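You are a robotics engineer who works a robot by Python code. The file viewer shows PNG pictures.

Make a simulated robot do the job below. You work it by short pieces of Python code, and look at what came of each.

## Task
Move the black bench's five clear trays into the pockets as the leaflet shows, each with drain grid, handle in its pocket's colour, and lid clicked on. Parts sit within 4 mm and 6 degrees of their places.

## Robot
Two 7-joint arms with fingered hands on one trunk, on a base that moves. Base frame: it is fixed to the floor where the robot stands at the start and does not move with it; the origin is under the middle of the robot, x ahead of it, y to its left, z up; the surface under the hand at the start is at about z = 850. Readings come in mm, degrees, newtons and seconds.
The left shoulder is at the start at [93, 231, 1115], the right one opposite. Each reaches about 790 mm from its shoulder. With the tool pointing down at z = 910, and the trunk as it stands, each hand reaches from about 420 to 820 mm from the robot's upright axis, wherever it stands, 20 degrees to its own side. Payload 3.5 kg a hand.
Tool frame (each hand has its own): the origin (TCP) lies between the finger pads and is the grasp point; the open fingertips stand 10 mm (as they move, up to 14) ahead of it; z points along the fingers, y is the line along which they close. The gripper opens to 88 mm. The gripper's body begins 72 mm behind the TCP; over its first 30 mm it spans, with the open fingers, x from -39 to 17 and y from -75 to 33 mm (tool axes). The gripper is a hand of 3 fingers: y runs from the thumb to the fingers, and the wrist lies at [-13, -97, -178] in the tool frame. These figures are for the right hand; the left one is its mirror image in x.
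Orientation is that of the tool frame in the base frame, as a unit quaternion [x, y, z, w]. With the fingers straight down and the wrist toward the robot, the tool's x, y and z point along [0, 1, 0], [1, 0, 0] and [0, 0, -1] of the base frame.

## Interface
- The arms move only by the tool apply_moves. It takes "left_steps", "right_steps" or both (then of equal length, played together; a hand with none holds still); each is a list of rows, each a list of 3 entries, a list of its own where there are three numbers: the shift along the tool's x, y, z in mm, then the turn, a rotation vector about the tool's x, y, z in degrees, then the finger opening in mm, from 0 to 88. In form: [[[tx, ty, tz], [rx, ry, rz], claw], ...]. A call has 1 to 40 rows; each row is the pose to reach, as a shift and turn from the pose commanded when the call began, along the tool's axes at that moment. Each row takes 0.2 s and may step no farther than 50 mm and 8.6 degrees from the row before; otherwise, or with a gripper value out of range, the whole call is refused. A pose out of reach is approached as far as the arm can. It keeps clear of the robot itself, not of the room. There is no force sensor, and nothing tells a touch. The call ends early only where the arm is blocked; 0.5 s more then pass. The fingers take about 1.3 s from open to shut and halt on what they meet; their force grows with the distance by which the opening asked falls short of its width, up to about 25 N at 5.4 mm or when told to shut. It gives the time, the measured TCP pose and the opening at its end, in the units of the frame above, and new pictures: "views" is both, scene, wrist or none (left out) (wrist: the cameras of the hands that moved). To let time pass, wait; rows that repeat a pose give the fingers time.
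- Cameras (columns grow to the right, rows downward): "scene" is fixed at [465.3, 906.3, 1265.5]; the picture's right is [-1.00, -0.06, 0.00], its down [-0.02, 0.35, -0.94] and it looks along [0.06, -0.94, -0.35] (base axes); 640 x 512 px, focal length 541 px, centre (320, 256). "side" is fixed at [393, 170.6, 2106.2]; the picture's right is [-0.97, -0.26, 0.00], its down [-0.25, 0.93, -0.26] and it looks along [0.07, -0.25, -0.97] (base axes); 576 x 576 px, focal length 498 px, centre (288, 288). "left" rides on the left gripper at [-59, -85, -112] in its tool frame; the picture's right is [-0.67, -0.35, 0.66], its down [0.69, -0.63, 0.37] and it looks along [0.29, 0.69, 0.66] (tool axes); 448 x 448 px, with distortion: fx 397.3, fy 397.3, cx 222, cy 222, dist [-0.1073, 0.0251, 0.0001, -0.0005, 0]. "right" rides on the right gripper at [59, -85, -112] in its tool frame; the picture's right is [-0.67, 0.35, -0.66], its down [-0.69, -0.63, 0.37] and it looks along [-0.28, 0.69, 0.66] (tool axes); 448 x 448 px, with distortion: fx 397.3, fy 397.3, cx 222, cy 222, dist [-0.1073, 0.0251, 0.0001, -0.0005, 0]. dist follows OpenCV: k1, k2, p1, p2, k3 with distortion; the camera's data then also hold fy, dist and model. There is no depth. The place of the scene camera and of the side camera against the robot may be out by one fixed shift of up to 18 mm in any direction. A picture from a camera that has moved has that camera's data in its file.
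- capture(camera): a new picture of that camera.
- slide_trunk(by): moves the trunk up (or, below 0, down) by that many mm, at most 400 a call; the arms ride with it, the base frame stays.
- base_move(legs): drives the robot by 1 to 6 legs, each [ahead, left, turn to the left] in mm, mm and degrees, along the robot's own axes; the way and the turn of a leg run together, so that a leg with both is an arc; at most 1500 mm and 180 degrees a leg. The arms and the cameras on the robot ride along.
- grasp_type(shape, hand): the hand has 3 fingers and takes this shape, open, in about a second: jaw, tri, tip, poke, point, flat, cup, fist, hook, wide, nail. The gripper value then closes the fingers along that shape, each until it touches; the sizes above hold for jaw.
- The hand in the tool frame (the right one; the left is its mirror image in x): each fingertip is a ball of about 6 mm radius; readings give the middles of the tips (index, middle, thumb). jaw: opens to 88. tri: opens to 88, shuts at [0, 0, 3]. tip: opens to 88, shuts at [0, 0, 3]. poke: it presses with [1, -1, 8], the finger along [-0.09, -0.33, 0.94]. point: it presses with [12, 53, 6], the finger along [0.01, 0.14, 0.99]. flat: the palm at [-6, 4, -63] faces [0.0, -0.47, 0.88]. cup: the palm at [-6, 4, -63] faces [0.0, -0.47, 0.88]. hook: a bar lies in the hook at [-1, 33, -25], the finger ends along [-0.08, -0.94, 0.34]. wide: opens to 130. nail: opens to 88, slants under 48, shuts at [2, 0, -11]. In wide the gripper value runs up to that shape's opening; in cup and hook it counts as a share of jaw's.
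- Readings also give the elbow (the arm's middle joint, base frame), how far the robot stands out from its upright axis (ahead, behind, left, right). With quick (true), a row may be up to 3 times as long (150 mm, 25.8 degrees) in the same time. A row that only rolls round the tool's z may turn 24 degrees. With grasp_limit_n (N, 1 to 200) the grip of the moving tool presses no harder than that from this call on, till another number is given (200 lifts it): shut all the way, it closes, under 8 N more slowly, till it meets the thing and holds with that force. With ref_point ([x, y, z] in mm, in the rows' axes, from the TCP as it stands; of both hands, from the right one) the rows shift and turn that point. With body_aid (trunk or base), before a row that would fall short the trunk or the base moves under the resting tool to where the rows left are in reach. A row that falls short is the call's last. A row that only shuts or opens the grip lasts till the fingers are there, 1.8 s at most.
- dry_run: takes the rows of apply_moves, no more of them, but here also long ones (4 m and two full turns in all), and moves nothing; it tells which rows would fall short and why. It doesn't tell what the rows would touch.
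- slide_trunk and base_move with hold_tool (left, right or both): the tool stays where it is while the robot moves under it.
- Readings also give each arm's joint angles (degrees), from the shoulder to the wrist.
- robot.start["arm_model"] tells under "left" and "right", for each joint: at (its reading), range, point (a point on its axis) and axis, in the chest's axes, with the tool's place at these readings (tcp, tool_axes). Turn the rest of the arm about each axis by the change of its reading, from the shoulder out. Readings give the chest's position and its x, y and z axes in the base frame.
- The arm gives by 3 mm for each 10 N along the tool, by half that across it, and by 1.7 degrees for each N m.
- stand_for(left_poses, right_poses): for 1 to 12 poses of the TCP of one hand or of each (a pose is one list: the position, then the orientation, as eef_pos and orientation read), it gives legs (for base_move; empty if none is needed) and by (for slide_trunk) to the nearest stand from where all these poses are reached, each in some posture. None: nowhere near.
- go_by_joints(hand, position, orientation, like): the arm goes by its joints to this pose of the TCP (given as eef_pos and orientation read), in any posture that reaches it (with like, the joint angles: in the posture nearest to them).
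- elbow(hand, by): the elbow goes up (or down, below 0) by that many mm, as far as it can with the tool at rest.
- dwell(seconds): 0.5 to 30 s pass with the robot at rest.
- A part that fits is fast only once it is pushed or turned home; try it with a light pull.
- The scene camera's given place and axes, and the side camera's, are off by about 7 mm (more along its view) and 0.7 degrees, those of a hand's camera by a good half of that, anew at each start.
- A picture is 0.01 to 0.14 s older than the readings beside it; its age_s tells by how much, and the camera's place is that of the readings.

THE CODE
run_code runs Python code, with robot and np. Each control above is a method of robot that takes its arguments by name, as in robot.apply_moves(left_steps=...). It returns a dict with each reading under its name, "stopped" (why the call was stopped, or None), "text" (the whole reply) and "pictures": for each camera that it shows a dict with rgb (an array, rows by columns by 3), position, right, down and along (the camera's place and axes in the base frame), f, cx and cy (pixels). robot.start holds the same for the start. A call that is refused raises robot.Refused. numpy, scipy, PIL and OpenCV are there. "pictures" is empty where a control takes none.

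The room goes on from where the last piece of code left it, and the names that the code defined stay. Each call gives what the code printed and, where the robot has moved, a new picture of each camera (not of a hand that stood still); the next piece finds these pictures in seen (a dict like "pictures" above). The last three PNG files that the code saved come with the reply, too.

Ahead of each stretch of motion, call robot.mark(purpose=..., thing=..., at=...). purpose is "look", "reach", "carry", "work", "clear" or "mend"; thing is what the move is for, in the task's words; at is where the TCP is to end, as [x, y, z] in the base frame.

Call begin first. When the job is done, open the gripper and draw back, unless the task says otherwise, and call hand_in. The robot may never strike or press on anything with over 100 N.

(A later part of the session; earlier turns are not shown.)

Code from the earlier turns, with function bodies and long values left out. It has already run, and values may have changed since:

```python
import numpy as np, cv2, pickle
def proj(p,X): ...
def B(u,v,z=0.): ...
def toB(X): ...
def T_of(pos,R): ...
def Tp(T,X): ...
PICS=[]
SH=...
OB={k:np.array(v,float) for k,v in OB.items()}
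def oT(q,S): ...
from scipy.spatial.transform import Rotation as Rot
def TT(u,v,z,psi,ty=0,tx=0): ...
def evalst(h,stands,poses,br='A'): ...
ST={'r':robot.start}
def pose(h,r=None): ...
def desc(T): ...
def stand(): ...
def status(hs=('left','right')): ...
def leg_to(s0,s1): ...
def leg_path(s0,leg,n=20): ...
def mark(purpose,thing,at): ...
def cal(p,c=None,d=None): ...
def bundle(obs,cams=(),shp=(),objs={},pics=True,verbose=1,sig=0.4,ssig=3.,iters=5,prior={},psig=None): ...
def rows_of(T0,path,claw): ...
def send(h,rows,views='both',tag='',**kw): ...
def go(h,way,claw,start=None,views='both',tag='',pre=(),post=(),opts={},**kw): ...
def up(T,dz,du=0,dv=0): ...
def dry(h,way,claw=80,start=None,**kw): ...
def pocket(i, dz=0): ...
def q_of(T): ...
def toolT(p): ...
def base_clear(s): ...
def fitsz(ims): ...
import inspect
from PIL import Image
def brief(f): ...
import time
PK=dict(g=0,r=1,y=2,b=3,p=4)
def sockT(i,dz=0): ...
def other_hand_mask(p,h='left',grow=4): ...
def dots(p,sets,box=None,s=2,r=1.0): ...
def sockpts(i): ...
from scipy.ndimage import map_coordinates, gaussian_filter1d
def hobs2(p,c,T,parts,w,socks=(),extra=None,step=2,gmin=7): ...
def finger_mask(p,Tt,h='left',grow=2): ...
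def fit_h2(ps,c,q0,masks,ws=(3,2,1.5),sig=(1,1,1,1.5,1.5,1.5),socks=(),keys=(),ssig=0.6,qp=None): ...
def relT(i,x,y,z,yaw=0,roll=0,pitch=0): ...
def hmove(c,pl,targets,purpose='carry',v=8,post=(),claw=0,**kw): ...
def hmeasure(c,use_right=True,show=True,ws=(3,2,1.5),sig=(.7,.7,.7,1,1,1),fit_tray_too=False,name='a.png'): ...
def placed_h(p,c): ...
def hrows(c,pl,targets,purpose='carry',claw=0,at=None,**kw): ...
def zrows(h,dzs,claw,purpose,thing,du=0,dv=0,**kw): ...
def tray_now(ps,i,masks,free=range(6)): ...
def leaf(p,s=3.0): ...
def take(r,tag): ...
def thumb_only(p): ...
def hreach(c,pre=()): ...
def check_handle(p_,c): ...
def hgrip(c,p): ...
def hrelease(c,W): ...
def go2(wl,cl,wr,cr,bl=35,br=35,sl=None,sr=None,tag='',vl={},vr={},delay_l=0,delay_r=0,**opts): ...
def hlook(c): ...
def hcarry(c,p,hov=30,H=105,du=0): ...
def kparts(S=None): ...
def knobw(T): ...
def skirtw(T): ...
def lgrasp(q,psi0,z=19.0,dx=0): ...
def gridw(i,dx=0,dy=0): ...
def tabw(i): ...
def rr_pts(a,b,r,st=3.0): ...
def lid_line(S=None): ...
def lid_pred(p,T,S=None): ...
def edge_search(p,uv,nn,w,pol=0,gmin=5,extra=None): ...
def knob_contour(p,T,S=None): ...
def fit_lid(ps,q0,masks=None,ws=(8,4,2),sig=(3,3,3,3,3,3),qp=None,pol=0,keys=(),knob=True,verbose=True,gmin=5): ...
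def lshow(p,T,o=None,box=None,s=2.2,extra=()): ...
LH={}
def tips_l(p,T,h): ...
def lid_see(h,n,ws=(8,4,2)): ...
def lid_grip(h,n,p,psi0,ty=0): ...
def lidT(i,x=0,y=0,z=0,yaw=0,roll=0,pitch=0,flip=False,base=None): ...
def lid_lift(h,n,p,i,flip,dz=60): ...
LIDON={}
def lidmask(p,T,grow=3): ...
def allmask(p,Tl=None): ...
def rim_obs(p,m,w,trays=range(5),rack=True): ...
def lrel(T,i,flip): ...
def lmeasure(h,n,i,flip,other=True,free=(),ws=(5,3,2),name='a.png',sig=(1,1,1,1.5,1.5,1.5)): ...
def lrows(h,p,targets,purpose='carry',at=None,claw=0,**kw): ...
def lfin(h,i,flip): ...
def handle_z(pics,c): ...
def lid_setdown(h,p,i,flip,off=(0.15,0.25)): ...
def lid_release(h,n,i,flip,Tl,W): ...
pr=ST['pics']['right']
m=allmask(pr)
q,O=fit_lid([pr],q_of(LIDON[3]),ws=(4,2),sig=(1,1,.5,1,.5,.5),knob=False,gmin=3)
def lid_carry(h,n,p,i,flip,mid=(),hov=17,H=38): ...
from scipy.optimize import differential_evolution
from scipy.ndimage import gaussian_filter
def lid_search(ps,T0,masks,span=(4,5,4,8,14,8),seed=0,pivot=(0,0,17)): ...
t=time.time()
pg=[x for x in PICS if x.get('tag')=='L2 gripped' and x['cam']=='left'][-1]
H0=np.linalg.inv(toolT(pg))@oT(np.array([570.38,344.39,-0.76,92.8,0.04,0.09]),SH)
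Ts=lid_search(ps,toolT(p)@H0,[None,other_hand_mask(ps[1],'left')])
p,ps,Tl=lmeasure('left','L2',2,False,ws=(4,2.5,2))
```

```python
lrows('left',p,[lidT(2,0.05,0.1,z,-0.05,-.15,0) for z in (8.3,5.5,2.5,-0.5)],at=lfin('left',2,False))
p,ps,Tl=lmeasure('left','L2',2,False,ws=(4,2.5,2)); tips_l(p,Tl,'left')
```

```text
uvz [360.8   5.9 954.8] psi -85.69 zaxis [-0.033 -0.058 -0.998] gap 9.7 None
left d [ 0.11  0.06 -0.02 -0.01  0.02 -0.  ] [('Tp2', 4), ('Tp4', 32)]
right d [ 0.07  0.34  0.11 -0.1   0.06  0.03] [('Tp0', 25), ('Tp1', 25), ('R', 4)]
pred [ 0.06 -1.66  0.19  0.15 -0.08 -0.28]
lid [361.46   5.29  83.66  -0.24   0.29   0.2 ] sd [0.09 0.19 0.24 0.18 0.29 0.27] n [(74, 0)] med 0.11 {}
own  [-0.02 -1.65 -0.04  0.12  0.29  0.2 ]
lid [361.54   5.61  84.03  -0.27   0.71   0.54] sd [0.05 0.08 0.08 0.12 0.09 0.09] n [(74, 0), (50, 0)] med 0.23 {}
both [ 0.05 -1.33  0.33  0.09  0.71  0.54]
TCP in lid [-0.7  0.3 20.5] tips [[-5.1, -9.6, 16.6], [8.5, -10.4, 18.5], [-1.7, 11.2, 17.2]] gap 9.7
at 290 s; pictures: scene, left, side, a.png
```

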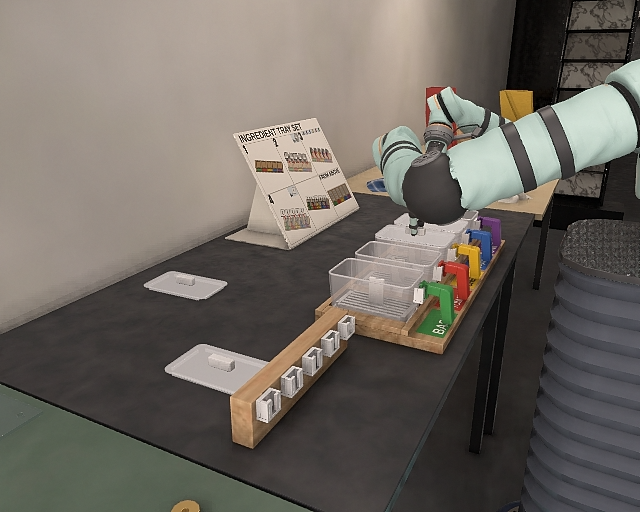

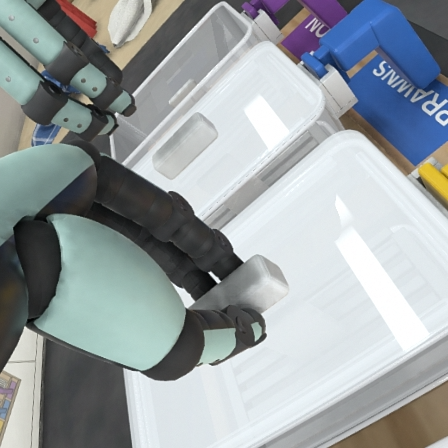

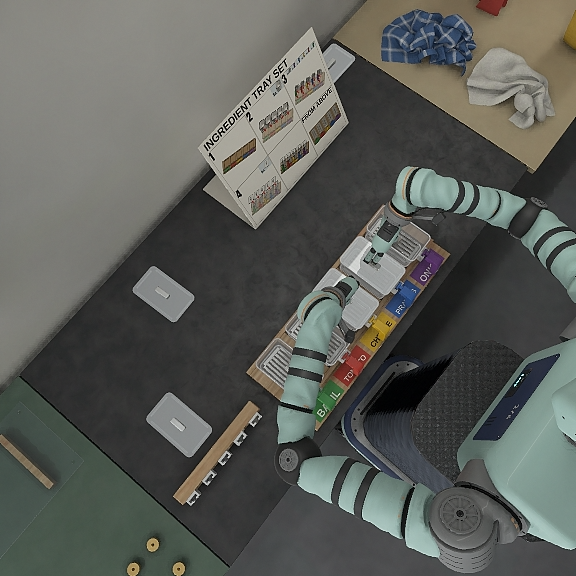

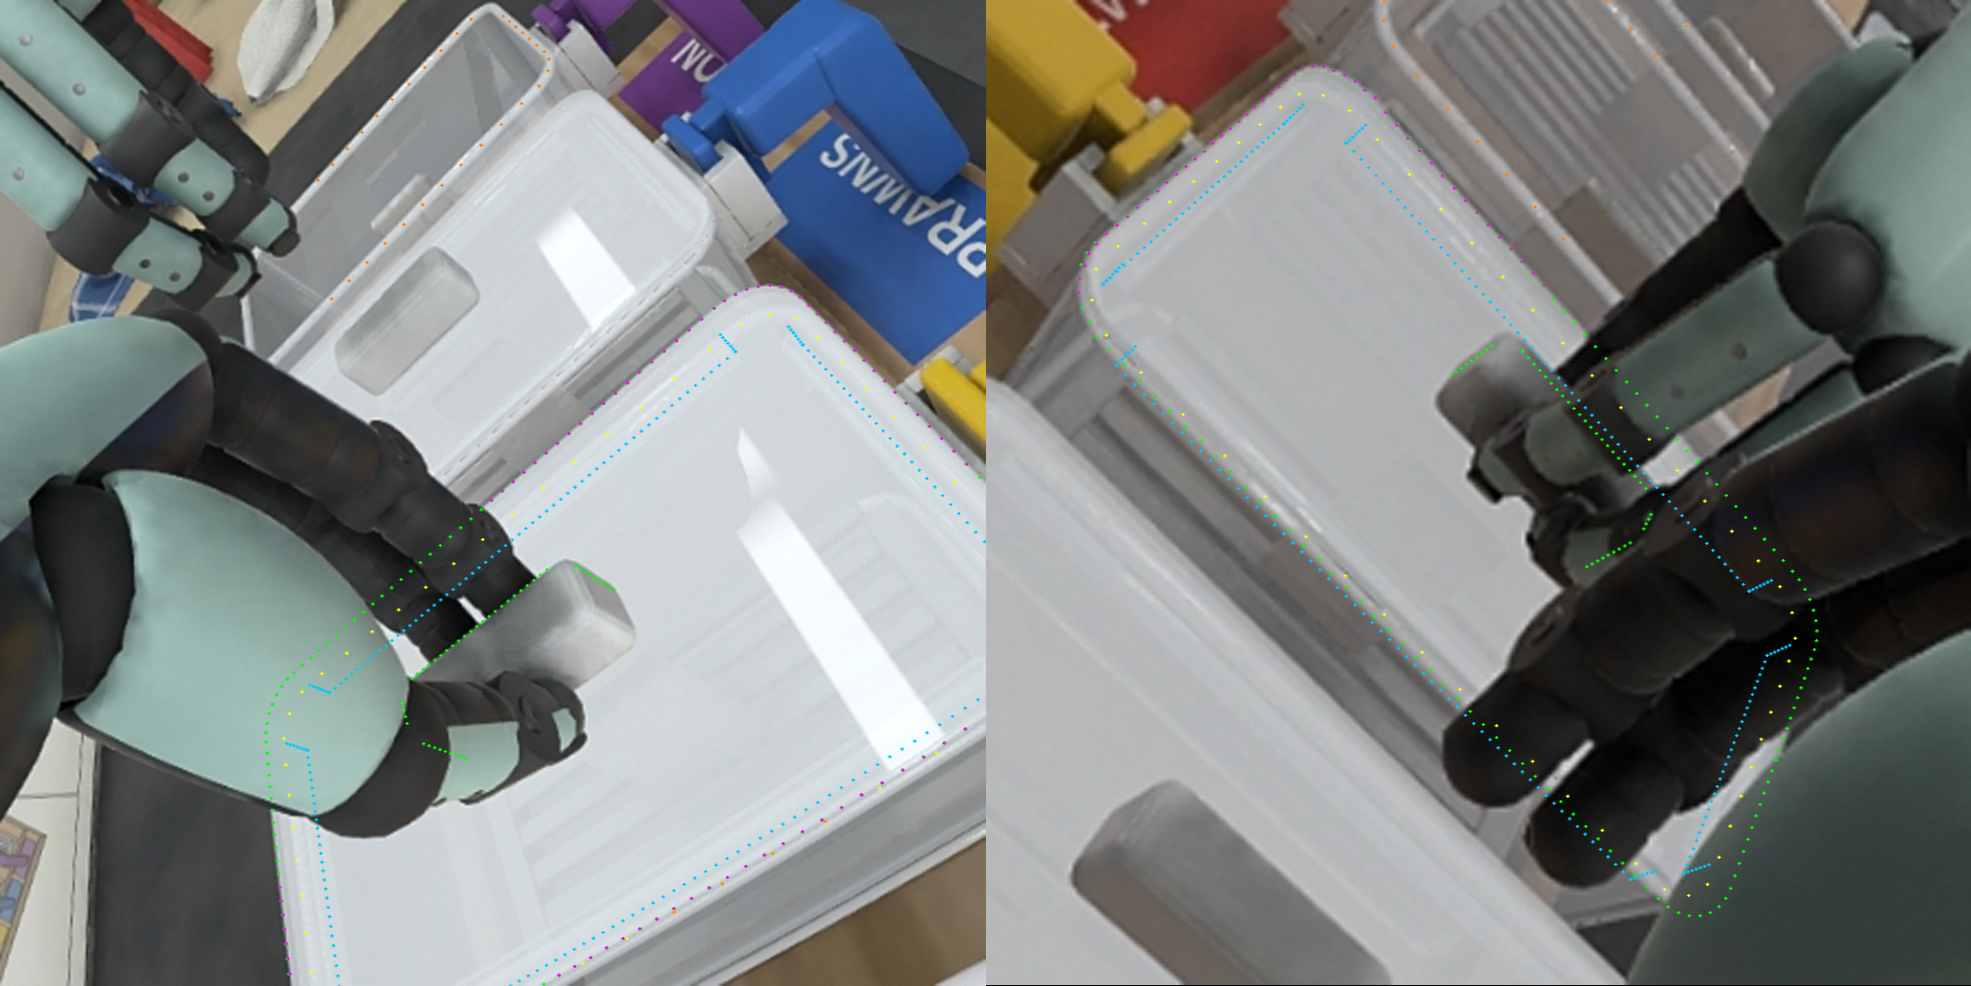

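```python
CI={v:k for k,v in PK.items()}
def press_pull(h,n,i,flip,p,ps,Tl,dv=0,du=0,depth=8.2,lift=4.5,other=True):
    c=CI[i]; T0=pose(h); Tb=Tl.copy(); pb=ps[-1]; m=[None if x is p else other_hand_mask(x,h) for x in ps]
    def hfit(pics,T,sig):
        q,O,_=fit_h2(pics,c,q_of(T),[lidmask(x,Tl_) for x in pics],ws=(5,3,2),sig=sig,socks=[]); return oT(q,SH)
    Tl_=Tl; Hb=hfit(ps,relT(i,0.3,0,0,pitch=-1.8),(1,1,.5,2,1,1.5))
    way=[up(T0,z,du,dv) for z in (-3,-6,-depth,-depth,-depth)]+[up(T0,z,du,dv) for z in (-3.5,1,lift)]
    mark('work','lid',way[2][:3,3]); r=send(h,rows_of(T0,way,0),tag='press+pull',grasp_limit_n=15); print(desc(pose(h)),'gap',ST['r'][h+'_finger_gap'],r['stopped'])
    p,ps,Tl=lmeasure(h,n,i,flip,other=other,ws=(6,3,2),sig=(1,1,1,2,2,2)); Tl_=Tl
    HA=Tl@np.linalg.inv(Tb)@Hb; Hm=up(Hb,(HA[2,3]-Hb[2,3])/2); Hm[:2,3]=HA[:2,3]
    Hn=hfit(ps,Hm,(.4,.4,4,1,.7,1.5))
    print('handle rose %.2f; if the tray hangs on the lid: %.2f'%(Hn[2,3]-Hb[2,3],HA[2,3]-Hb[2,3]))
    ims=[]
    for x in (pb,ps[-1]):
        u=proj(cal(x),sockT(i,0)[:3,3]+B(35,0,0)); ims.append(dots(x,[],box=(u[0]-110,u[1]-110,u[0]+110,u[1]+110),s=4))
    Image.fromarray(fitsz(ims)).save('b.png'); return p,ps,Tl
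p,ps,Tl=press_pull('left','L2',2,False,p,ps,Tl,dv=0.6)
```

```text
handle [280.49   8.33  58.27   1.22   1.62  -1.61] sd [0.09 0.23 0.18 0.49 0.39 0.2 ] n [10, 212] med 0.38 {}
uvz [360.5   6.8 956.5] psi -85.80 zaxis [-0.033 -0.058 -0.998] gap 10.0 None
left d [-0.36  0.51  0.39 -0.08 -0.   -0.03] [('Tp4', 34)]
right d [ 0.07  0.36 -0.09 -0.1   0.06  0.02] [('Tp0', 25), ('Tp1', 24), ('R', 5)]
pred [-0.05 -0.24  2.22  0.11  0.77  0.48]
lid [361.31   7.08  86.15  -0.41   0.15  -0.34] sd [0.09 0.19 0.23 0.18 0.29 0.27] n [(73, 0)] med 0.09 {}
own  [-0.18  0.14  2.45 -0.04  0.15 -0.34]
lid [361.44   7.04  86.08  -0.41   0.08  -0.34] sd [0.07 0.08 0.07 0.12 0.09 0.09] n [(73, 0), (50, 0)] med 0.19 {}
both [-0.06  0.1   2.38 -0.04  0.08 -0.34]
handle [280.39   9.87  58.27   1.51   1.26  -2.17] sd [0.09 0.28 0.27 0.4  0.35 0.18] n [2, 215] med 0.3 {}
handle rose -0.01; if the tray hangs on the lid: 0.78
at 292 s; pictures: scene, side, a.png, b.png
```

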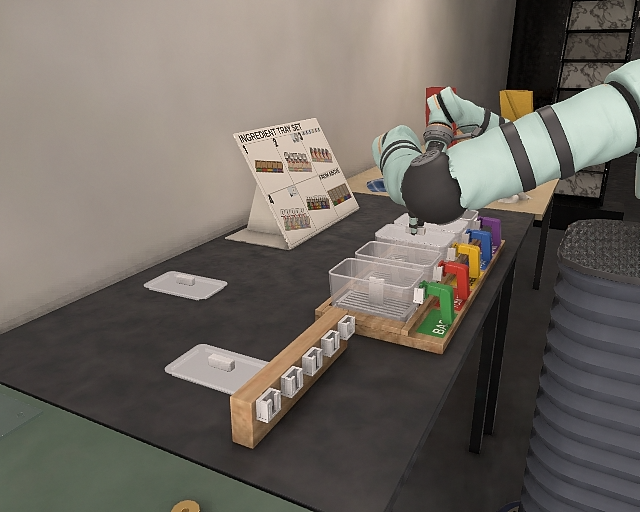

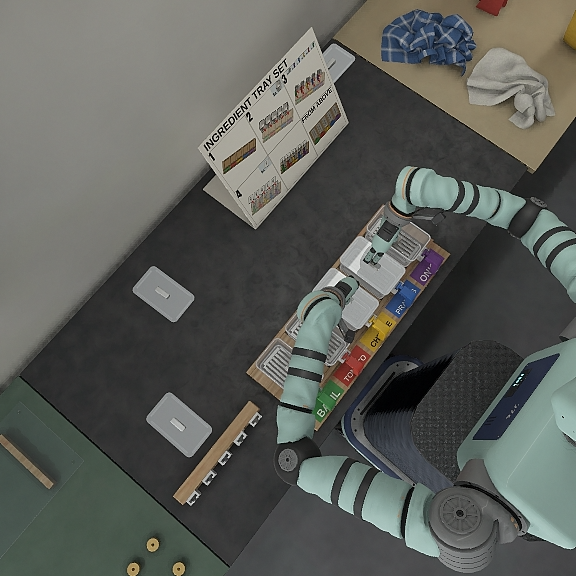

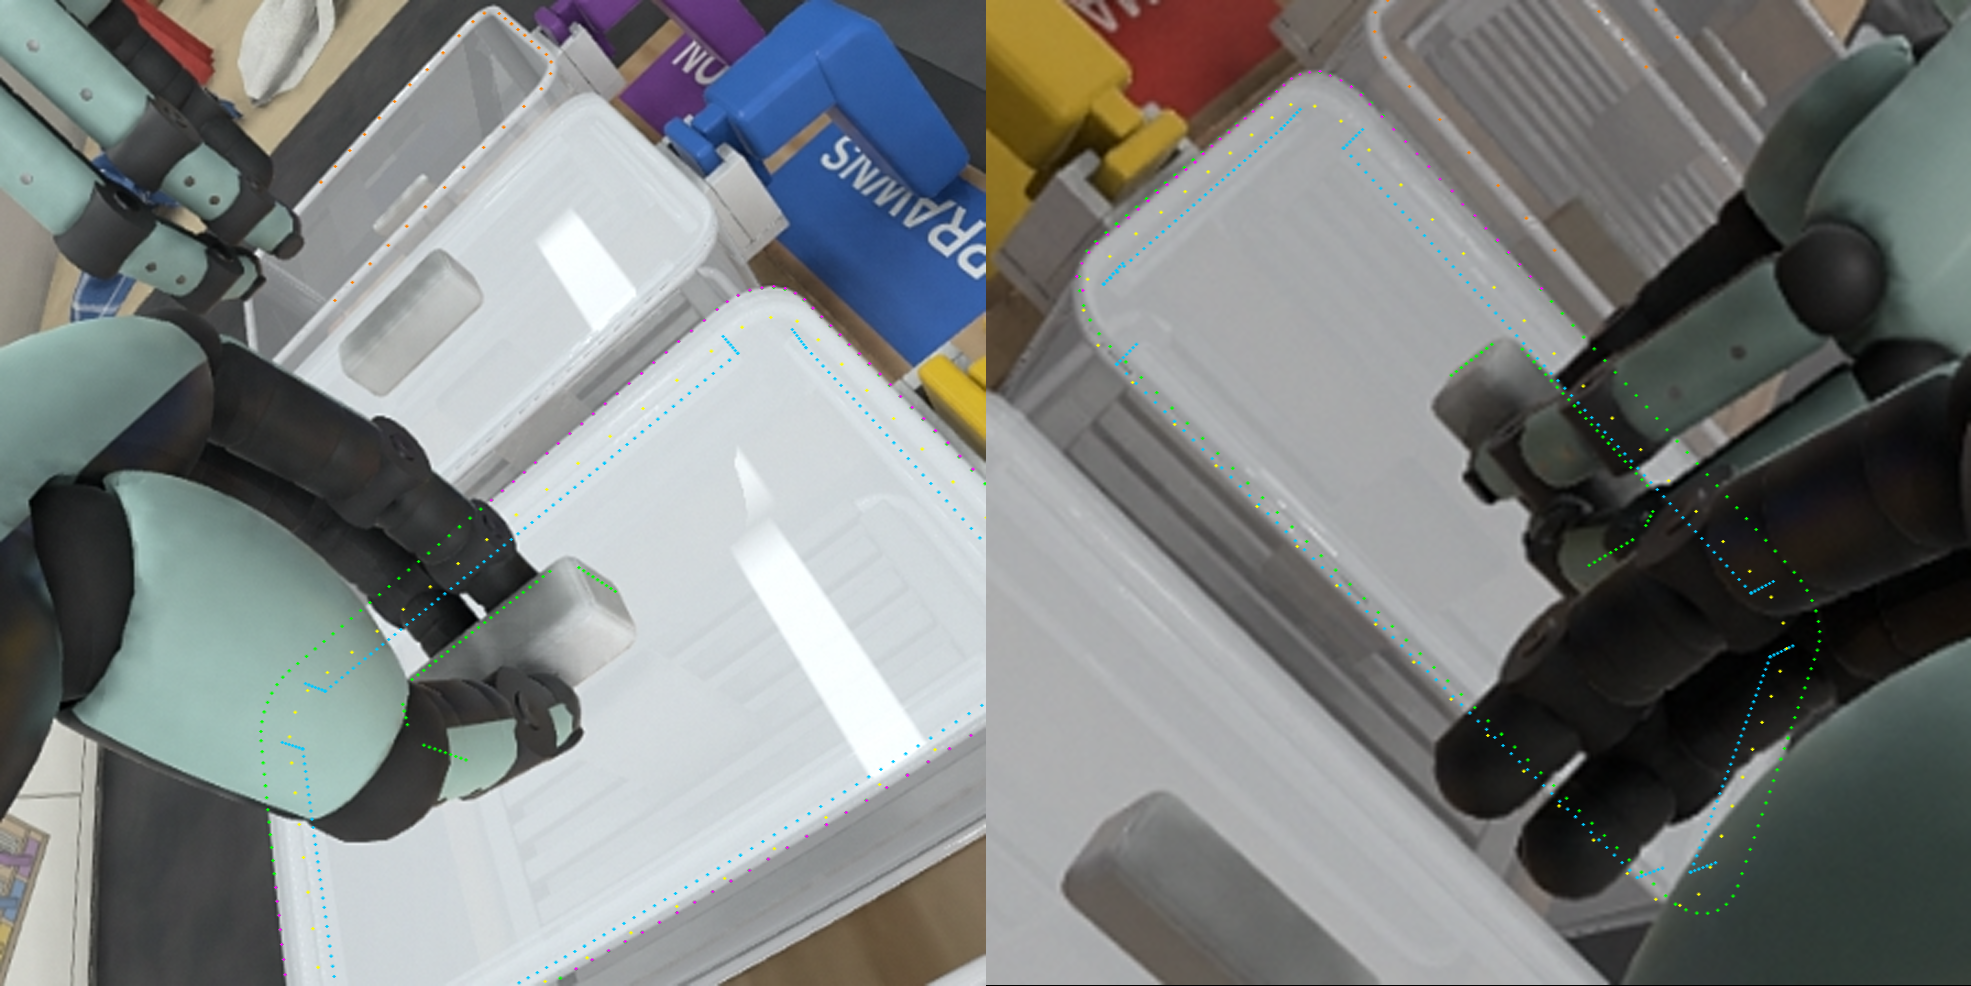

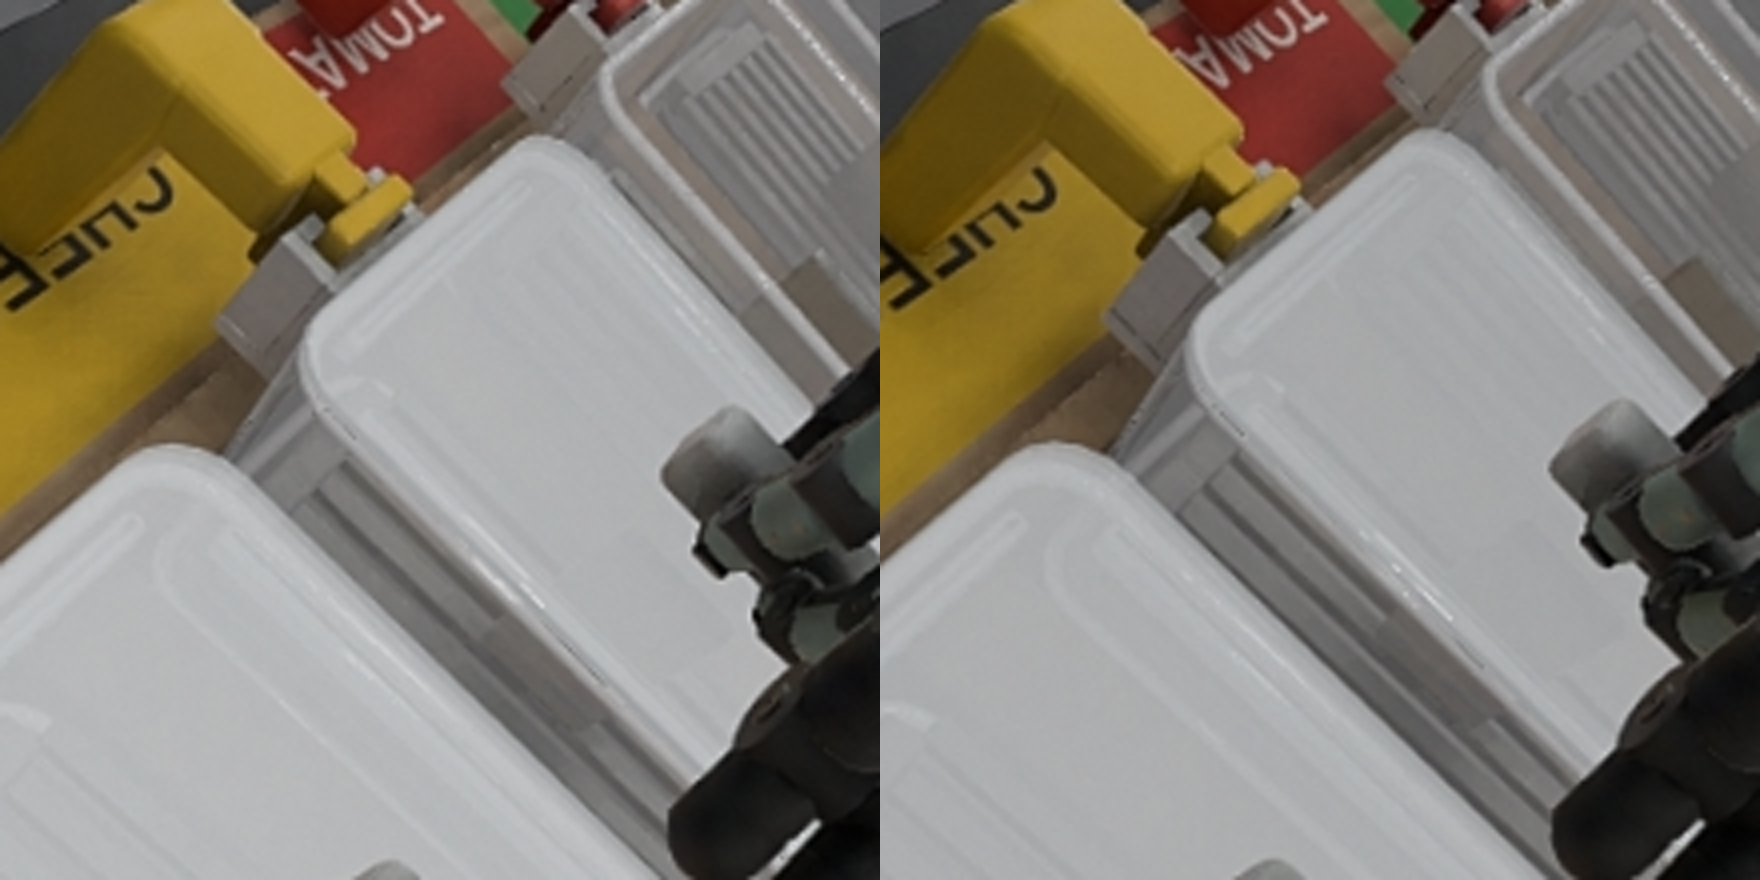

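```python
def wall_view(p_,T,side,xr=(-72,45),zr=(-26,12),s=7):
    xx,zz=np.meshgrid(np.arange(xr[0],xr[1],1/s),np.arange(zr[1],zr[0],-1/s))
    X=np.stack([xx,np.full_like(xx,side*42.5),zz],-1).reshape(-1,3); uv=proj(cal(p_),Tp(T,X)).reshape(*xx.shape,2).astype(np.float32)
    return cv2.remap(p_['rgb'],uv[...,0],uv[...,1],cv2.INTER_CUBIC)
def unflip(T): 
    return T if abs((q_of(T)[3]+180)%360-180)<90 else T@T_of([0,0,0],Rot.from_euler('z',180,degrees=True).as_matrix())
rs=[x for x in PICS if x['cam']=='right'][-3:]
Tb=oT(np.array([361.54,5.61,84.03,-0.27,0.71,0.54]),SH); Th9=oT(np.array([360.84,7.68,93.02,-0.72,-0.3,0.03]),SH)
def stretch(a): return np.clip((a.astype(float)-60)*1.8,0,255).astype(np.uint8)
ims=[stretch(wall_view(x,T,-1)) for x,T in zip(rs,(Th9,Tb,Tl))]
Image.fromarray(np.vstack(ims)).save('a.png')
for im in ims: print(np.round(im[:,int(60*7):int(85*7)].mean((1,2))[::7]).astype(int))
```

```text
[181 196 199 197 164 158 143  38  19  63  71  67  66  65  19  15 119 194 186 171 135  85  63  51  53  67  68  69  70  71  67  51  42  42  67  80  74  69]
[229 231 229 208 181 185 197 190 151 105  75  60  62  80  85  87  88  89  87  69  54  53  78  94  89  84  84  83  77  73 156 197 201 216 220 230 238 239]
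[196 201 201 212 209 208 181 169 172 176 137  87  62  50  57  83  80  73  74  75  73  56  42  45  88 107  79  68  71  71  72  56  33  38 135 190 188 197]
at 292 s; pictures: a.png
```

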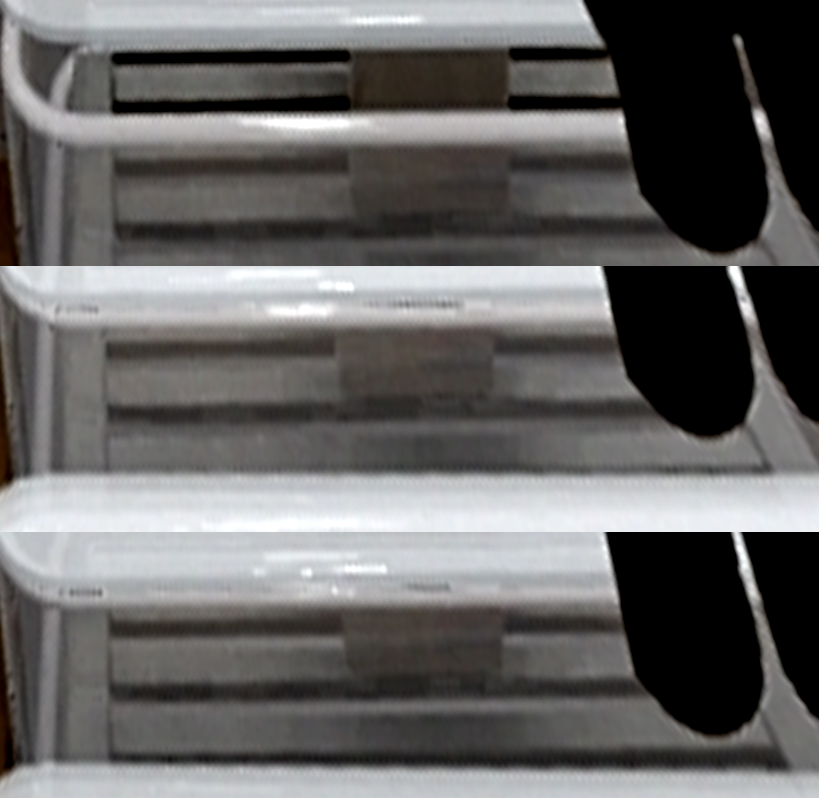

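```python
def lid_setdown(h,p,i,flip,off=(0.0,0.0)):
    b=pocket(i,0); lrows(h,p,[lidT(i,off[0],off[1],2.0,0,0,-.2,flip=flip,base=b),lidT(i,off[0],off[1],-0.8,flip=flip,base=b)],purpose='work')
lid_setdown('left',p,2,False)
p,ps,Tl=lmeasure('left','L2',2,False,ws=(4,3,2)); print('lid vs pocket',np.round(q_of(Tl)[[0,1,3]]-q_of(pocket(2,0))[[0,1,3]],2))
# candidate stands for the two remaining left lids
G1=lgrasp(OB['L1'],-90); G3=lgrasp(OB['L3'],-90); zt=SH['zb']+18+71.7-6+20
PP=[TT(360,v,zt+dz,-90) for v in (226,116) for dz in (-8,40)]
poses=[G1,up(G1,125),G3,up(G3,60),up(G3,125,-60)]+PP
import itertools
st=[(u,v,hd,dz) for u in (-40,) for v in (150,200,250,300) for hd in (-15,-25,-35,-45,-55) for dz in (150,75,0)]
t=time.time(); Q,M=evalst('left',st,poses); print(time.time()-t)
for s,m in sorted(zip(st,M.tolist()),key=lambda x:-min(x[1]))[:16]: print(s,np.round(m).astype(int),round(base_clear(s[:3]),0) if np.isscalar(base_clear(s[:3])) else base_clear(s[:3]))
```

```text
uvz [360.4   5.5 954.7] psi -85.55 zaxis [-0.042 -0.064 -0.997] gap 10.0 None
left d [ 0.58  0.44  0.19 -0.04  0.07  0.  ] [('Tp4', 35)]
right d [ 0.07  0.25  0.08 -0.1   0.05  0.03] [('Tp0', 25), ('Tp1', 25), ('R', 5)]
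pred [-0.93 -0.95  0.44 -0.02 -0.2   0.22]
lid [360.61   5.98  84.21  -0.45  -0.28  -0.26] sd [0.09 0.18 0.22 0.18 0.28 0.27] n [(72, 0)] med 0.08 {}
own  [-0.87 -0.96  0.51 -0.08 -0.28 -0.26]
lid [360.71   6.    84.2   -0.38  -0.31  -0.25] sd [0.06 0.08 0.07 0.12 0.09 0.09] n [(73, 0), (51, 0)] med 0.24 {}
both [-0.77 -0.94  0.5  -0.02 -0.31 -0.25]
lid vs pocket [ 0.86  0.29 -0.1 ]
0.8203449249267578
(-40, 300, -35, 0) [31 13  9 17 40  2  3 15 17] 181.0
(-40, 150, -15, 150) [44 29 -1 -1 -1 25 22 32 29] 274.0
(-40, 150, -15, 75) [33 17 -1 -1 -1 14 13 21 20] 274.0
(-40, 150, -15, 0) [21  4 -1 -1 18  8 10 14 16] 274.0
(-40, 150, -25, 150) [41 26 -1 -1 -1 18 14 23 19] 296.0
(-40, 150, -25, 75) [30 14 -1 -1 34  7  6 12 11] 296.0
(-40, 150, -25, 0) [19  2 -1 -1 34  2  4  5  7] 296.0
(-40, 150, -35, 150) [40 25 -1 -1 35 12  8 15 11] 303.0
(-40, 150, -35, 75) [29 12 -1 -1 39  2  2  4  3] 303.0
(-40, 150, -35, 0) [17 -1  9 14 26 -1 -1 -1 -1] 303.0
(-40, 150, -45, 150) [39 23 -1 -1 46  7  3  9  5] 295.0
(-40, 150, -45, 75) [27  9 -1 -1 34 -1 -1 -1 -1] 295.0
(-40, 150, -45, 0) [14 -1 32 34 22 -1 -1 -1 -1] 295.0
(-40, 150, -55, 150) [33 20 -1 -1 43  4 -1  4  2] 272.0
(-40, 150, -55, 75) [25  6 -1 26 31 -1 -1 -1 -1] 272.0
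(-40, 150, -55, 0) [11 -1 36 35 19 -1 -1 -1 -1] 272.0
at 293 s; pictures: scene, side, a.png
```

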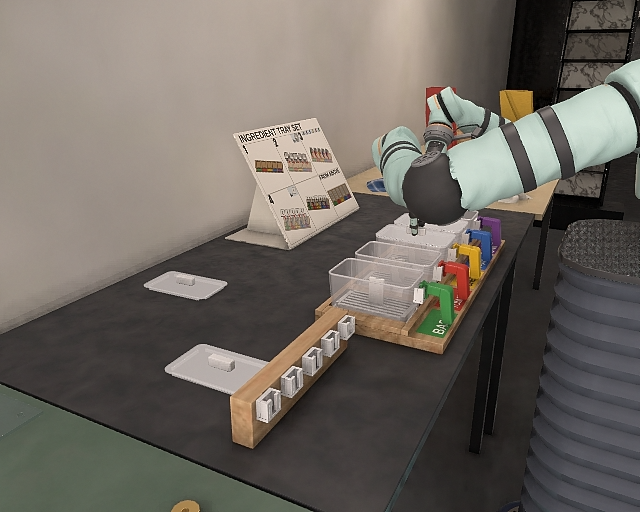

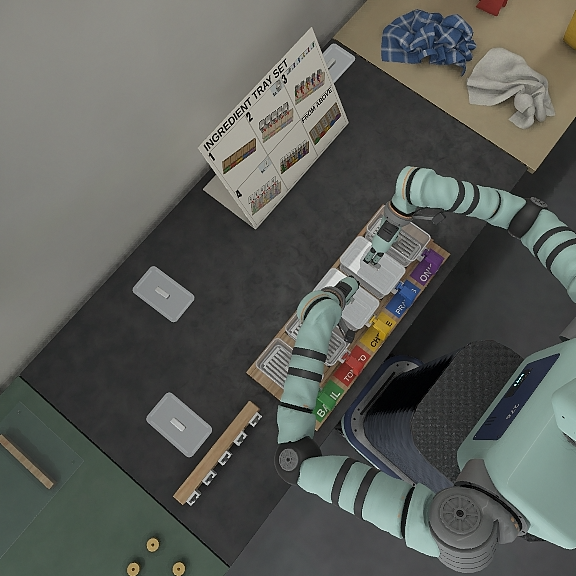

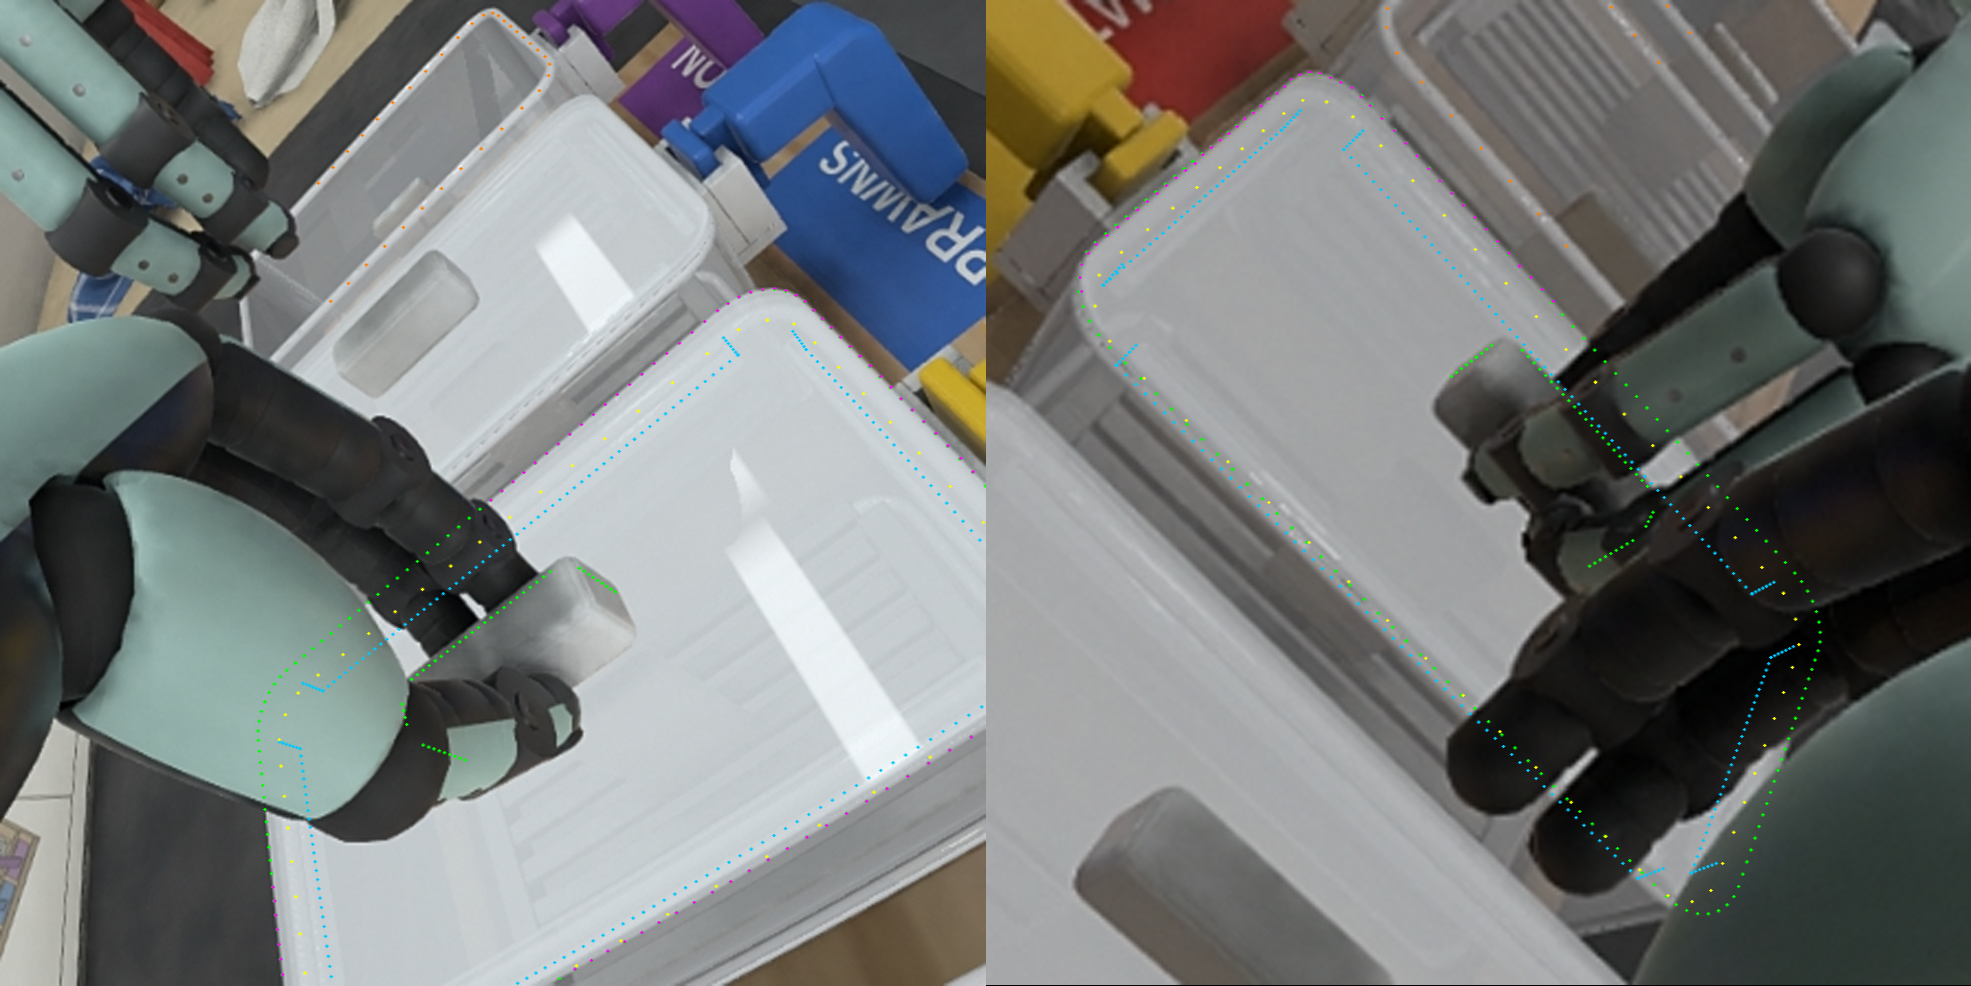

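```python
def lean(T,a): return T@T_of([0,0,0],Rot.from_euler('y',a,degrees=True).as_matrix())
for a in (10,-10): print(a,np.round(toB(Tp(lean(G3,a),np.array([[13,-97,-178.]]))[0])))
sgn=1 if toB(Tp(lean(G3,10),np.array([[13,-97,-178.]]))[0])[0]<toB(Tp(G3,np.array([[13,-97,-178.]]))[0])[0] else -1
st=[(u,v,hd,dz) for u in (-35,-50) for v in (200,250,300,350,400) for hd in (-25,-32,-40,-48,-55) for dz in (150,100,50,0)]
res=[]
for a in (0,8,14):
    poses=[G1,up(G1,115),PP[0],PP[1]]+[lean(T,sgn*a) for T in (G3,up(G3,30),up(G3,115,-80),PP[2],PP[3])]
    Q,M=evalst('left',st,poses)
    best=sorted(zip(st,M.tolist(),Q),key=lambda x:-min(x[1]))[:6]
    print('lean',a)
    for s,m,q_ in best: print('  ',s,np.round(m).astype(int),'q4 at L3',round(q_[4][3]),'clear',round(base_clear(s[:3])))
print(robot.start['arm_model']['left'] if False else '')
```

```text
10 [ 725.  367. 1046.]
-10 [ 786.  369. 1041.]
lean 0
   (-35, 400, -40, 0) [24 23  9 10  9 17 46 28 29] q4 at L3 11 clear 106
   (-35, 400, -48, 50) [26 23  6  6 12 24 49 24 24] q4 at L3 14 clear 119
   (-50, 400, -48, 0) [25 20  5  6 26 28 43 22 23] q4 at L3 28 clear 130
   (-50, 400, -55, 50) [28 25  3  3 18 26 46 20 20] q4 at L3 20 clear 136
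   (-35, 400, -48, 0) [22 19  2  4 39 41 42 20 21] q4 at L3 41 clear 119
   (-35, 350, -40, 0) [27 17  2  4 30 32 41 19 20] q4 at L3 32 clear 145
lean 8
   (-35, 400, -40, 50) [29 26 13 12 13 24 59 29 29] q4 at L3 15 clear 106
   (-50, 400, -40, 0) [27 23 11 12 28 31 53 27 28] q4 at L3 30 clear 116
   (-35, 400, -48, 100) [33 25 12 10  9 24 62 28 25] q4 at L3 11 clear 119
   (-35, 400, -40, 0) [24 23  9 10 41 42 53 25 26] q4 at L3 43 clear 106
   (-35, 350, -32, 0) [30 20  8 10 30 32 52 23 24] q4 at L3 32 clear 131
   (-50, 400, -48, 50) [30 26  8  8 29 34 56 23 23] q4 at L3 31 clear 130
lean 14
   (-35, 400, -32, 0) [27 25 16 17 34 36 62 31 33] q4 at L3 36 clear 88
   (-35, 350, -25, 0) [33 22 15 16 20 24 60 28 29] q4 at L3 22 clear 113
   (-50, 400, -40, 50) [33 29 15 15 21 28 65 29 28] q4 at L3 23 clear 116
   (-35, 400, -40, 50) [29 26 13 12 37 40 65 27 27] q4 at L3 39 clear 106
   (-50, 400, -48, 100) [36 29 14 12 13 27 67 27 25] q4 at L3 15 clear 130
   (-35, 350, -32, 50) [35 29 12 12 22 29 64 25 24] q4 at L3 24 clear 131
at 293 s; pictures: none, as the robot has not moved
```

```python
G5=lgrasp(OB['L5'],0); print(desc(G5))
P4=[TT(359,-214,zt+dz,90) for dz in (-8,40)]
st=[(u,v,hd,dz) for u in (-35,-50,-65) for v in (-400,-440,-470,-500) for hd in (15,22,30,38,46,55) for dz in (150,100,50,0)]
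Q,M=evalst('right',st,[G5,up(G5,30),up(G5,115,-120,0)]+P4)
for dz in (150,100,50,0):
    best=sorted([x for x in zip(st,M.tolist(),Q) if x[0][3]==dz and base_clear(x[0][:3])>45],key=lambda x:-min(x[1]))[:4]
    print('trunk',dz)
    for s,m,q_ in best: print('  ',s,np.round(m).astype(int),'q4 at L5',round(q_[0][3]),'clear',round(base_clear(s[:3])))
print(brief(base_clear)); print(brief(leg_to)); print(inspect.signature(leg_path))
for s in ((-35,380,-34,50),(-35,380,-36,30),(-35,380,-33,0),(-35,400,-38,50)):
    Q,M=evalst('left',[s],[G1,up(G1,115),PP[0],PP[1]]+[lean(T,sgn*12) for T in (G3,up(G3,30),up(G3,115,-80),PP[2],PP[3])]); print(s,np.round(M[0]),round(base_clear(s[:3]))); print(np.round(Q[0][[0,2,4,7]]))
```

```text
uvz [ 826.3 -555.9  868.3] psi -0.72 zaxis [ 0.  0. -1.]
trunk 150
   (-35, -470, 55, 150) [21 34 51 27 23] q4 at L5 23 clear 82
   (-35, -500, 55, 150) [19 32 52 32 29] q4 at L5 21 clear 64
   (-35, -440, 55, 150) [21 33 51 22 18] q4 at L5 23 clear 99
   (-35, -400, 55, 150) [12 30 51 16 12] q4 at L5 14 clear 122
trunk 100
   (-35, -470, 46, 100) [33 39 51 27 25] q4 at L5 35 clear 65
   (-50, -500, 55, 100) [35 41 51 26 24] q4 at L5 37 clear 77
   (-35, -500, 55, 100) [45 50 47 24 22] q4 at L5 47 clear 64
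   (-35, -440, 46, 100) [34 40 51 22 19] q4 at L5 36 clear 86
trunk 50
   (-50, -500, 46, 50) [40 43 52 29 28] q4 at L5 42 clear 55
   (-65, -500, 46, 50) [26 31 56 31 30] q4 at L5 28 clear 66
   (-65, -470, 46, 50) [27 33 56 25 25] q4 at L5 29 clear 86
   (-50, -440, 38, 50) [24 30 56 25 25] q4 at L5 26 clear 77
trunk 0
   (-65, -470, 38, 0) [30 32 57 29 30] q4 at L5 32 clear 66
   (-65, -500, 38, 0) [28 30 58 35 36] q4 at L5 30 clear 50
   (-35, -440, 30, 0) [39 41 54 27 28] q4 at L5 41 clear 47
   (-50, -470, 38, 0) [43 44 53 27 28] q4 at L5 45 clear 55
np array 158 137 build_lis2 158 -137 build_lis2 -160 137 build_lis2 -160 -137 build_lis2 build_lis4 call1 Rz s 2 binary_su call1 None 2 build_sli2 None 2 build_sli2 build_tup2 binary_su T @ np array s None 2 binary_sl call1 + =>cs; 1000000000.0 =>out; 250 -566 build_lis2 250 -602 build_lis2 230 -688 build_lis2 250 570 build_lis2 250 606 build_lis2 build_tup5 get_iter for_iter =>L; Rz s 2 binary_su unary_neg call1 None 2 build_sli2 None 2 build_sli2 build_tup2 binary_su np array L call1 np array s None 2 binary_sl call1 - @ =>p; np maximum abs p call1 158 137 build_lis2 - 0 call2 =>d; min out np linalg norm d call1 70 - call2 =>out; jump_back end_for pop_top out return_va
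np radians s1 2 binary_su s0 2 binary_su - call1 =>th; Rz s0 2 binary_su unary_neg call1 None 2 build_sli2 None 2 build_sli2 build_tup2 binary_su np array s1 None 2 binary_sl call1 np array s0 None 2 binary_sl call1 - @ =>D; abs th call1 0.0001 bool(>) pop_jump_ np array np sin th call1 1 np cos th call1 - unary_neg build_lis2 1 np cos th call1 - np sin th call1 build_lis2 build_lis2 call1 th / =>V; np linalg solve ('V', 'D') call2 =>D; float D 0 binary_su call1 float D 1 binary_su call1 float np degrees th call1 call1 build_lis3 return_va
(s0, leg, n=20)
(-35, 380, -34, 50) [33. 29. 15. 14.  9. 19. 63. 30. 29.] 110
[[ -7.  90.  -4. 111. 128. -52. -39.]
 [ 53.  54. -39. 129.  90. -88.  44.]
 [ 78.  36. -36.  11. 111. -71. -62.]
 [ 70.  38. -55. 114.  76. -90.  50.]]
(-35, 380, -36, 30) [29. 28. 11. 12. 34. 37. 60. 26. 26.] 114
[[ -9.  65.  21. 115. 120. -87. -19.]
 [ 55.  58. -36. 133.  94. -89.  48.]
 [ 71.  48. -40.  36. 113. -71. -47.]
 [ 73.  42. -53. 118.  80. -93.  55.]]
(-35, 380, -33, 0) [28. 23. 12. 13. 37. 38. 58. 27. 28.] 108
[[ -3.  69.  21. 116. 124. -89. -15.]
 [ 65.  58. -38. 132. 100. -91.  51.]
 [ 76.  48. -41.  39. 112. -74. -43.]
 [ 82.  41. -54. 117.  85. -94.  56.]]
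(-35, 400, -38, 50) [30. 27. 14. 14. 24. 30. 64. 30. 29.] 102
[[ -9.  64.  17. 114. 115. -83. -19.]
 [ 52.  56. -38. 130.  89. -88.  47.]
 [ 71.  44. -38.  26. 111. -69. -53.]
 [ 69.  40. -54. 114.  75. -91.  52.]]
at 293 s; pictures: none, as the robot has not moved
```

```python
S0=tuple(stand())
for dz in (150,90,60,30,0):
    for a in (0,8):
        Q,M=evalst('left',[S0+(dz,)],[lean(T,sgn*a) for T in (G1,up(G1,115),PP[0],PP[1])]); print(dz,a,np.round(M[0]),np.round(Q[0][0]))
st=[(u,v,hd,dz) for u in (-35,-50) for v in (200,240,280,320) for hd in (-30,-35,-40,-45,-50) for dz in (30,0)]
for a in (8,12):
    Q,M=evalst('left',st,[lean(T,sgn*a) for T in (G3,up(G3,30),up(G3,115,-80),PP[2],PP[3])])
    print('lean',a)
    for s,m,q_ in sorted(zip(st,M.tolist(),Q),key=lambda x:-min(x[1]))[:8]: print('  ',s,np.round(m).astype(int),'clear',round(base_clear(s[:3])))
```

```text
150 0 [-1. -1. 47. 44.] [  51.   42.   -0.   23.  102. -114.  -78.]
150 8 [-1. -1. 41. 37.] [  59.   42.    0.    4.   97. -103.  -98.]
90 0 [-1. -1. 38. 36.] [  59.   45.   10.   21.   99. -125.  -71.]
90 8 [-1. 25. 32. 30.] [  58.   44.   14.   21.   95. -119.  -80.]
60 0 [-1. -1. 34. 32.] [  63.   46.   18.   21.   96. -132.  -66.]
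60 8 [20. 29. 28. 27.] [  61.   52.  -14.   22.  124. -117.  -77.]
30 0 [-1. 15. 31. 27.] [  72.   50.   -2.   11.  111. -131.  -68.]
30 8 [36. 20. 25. 25.] [  56.   56.   -8.   38.  128. -123.  -64.]
0 0 [27.  7. 29. 23.] [  67.   57.  -14.   29.  136. -136.  -54.]
0 8 [31. 13. 23. 24.] [  55.   59.   -6.   46.  133. -127.  -55.]
lean 8
   (-35, 320, -30, 0) [29 32 50 19 21] clear 152
   (-35, 320, -35, 30) [32 36 52 17 17] clear 161
   (-50, 320, -35, 0) [30 33 48 17 18] clear 170
   (-50, 280, -30, 0) [15 21 47 15 16] clear 194
   (-35, 320, -35, 0) [42 44 48 15 16] clear 161
   (-35, 280, -30, 30) [20 26 50 15 15] clear 187
   (-50, 320, -40, 30) [32 35 50 14 14] clear 177
   (-35, 280, -30, 0) [35 37 46 12 14] clear 187
lean 12
   (-35, 320, -30, 30) [28 32 57 20 20] clear 152
   (-50, 320, -30, 0) [26 29 54 20 21] clear 160
   (-35, 320, -30, 0) [40 41 53 18 19] clear 152
   (-50, 320, -35, 30) [29 33 56 17 17] clear 170
   (-35, 320, -35, 30) [42 44 55 15 15] clear 161
   (-50, 320, -35, 0) [40 42 52 15 16] clear 170
   (-35, 320, -35, 0) [49 51 51 13 14] clear 161
   (-50, 280, -30, 0) [33 35 50 13 14] clear 194
at 293 s; pictures: none, as the robot has not moved
```

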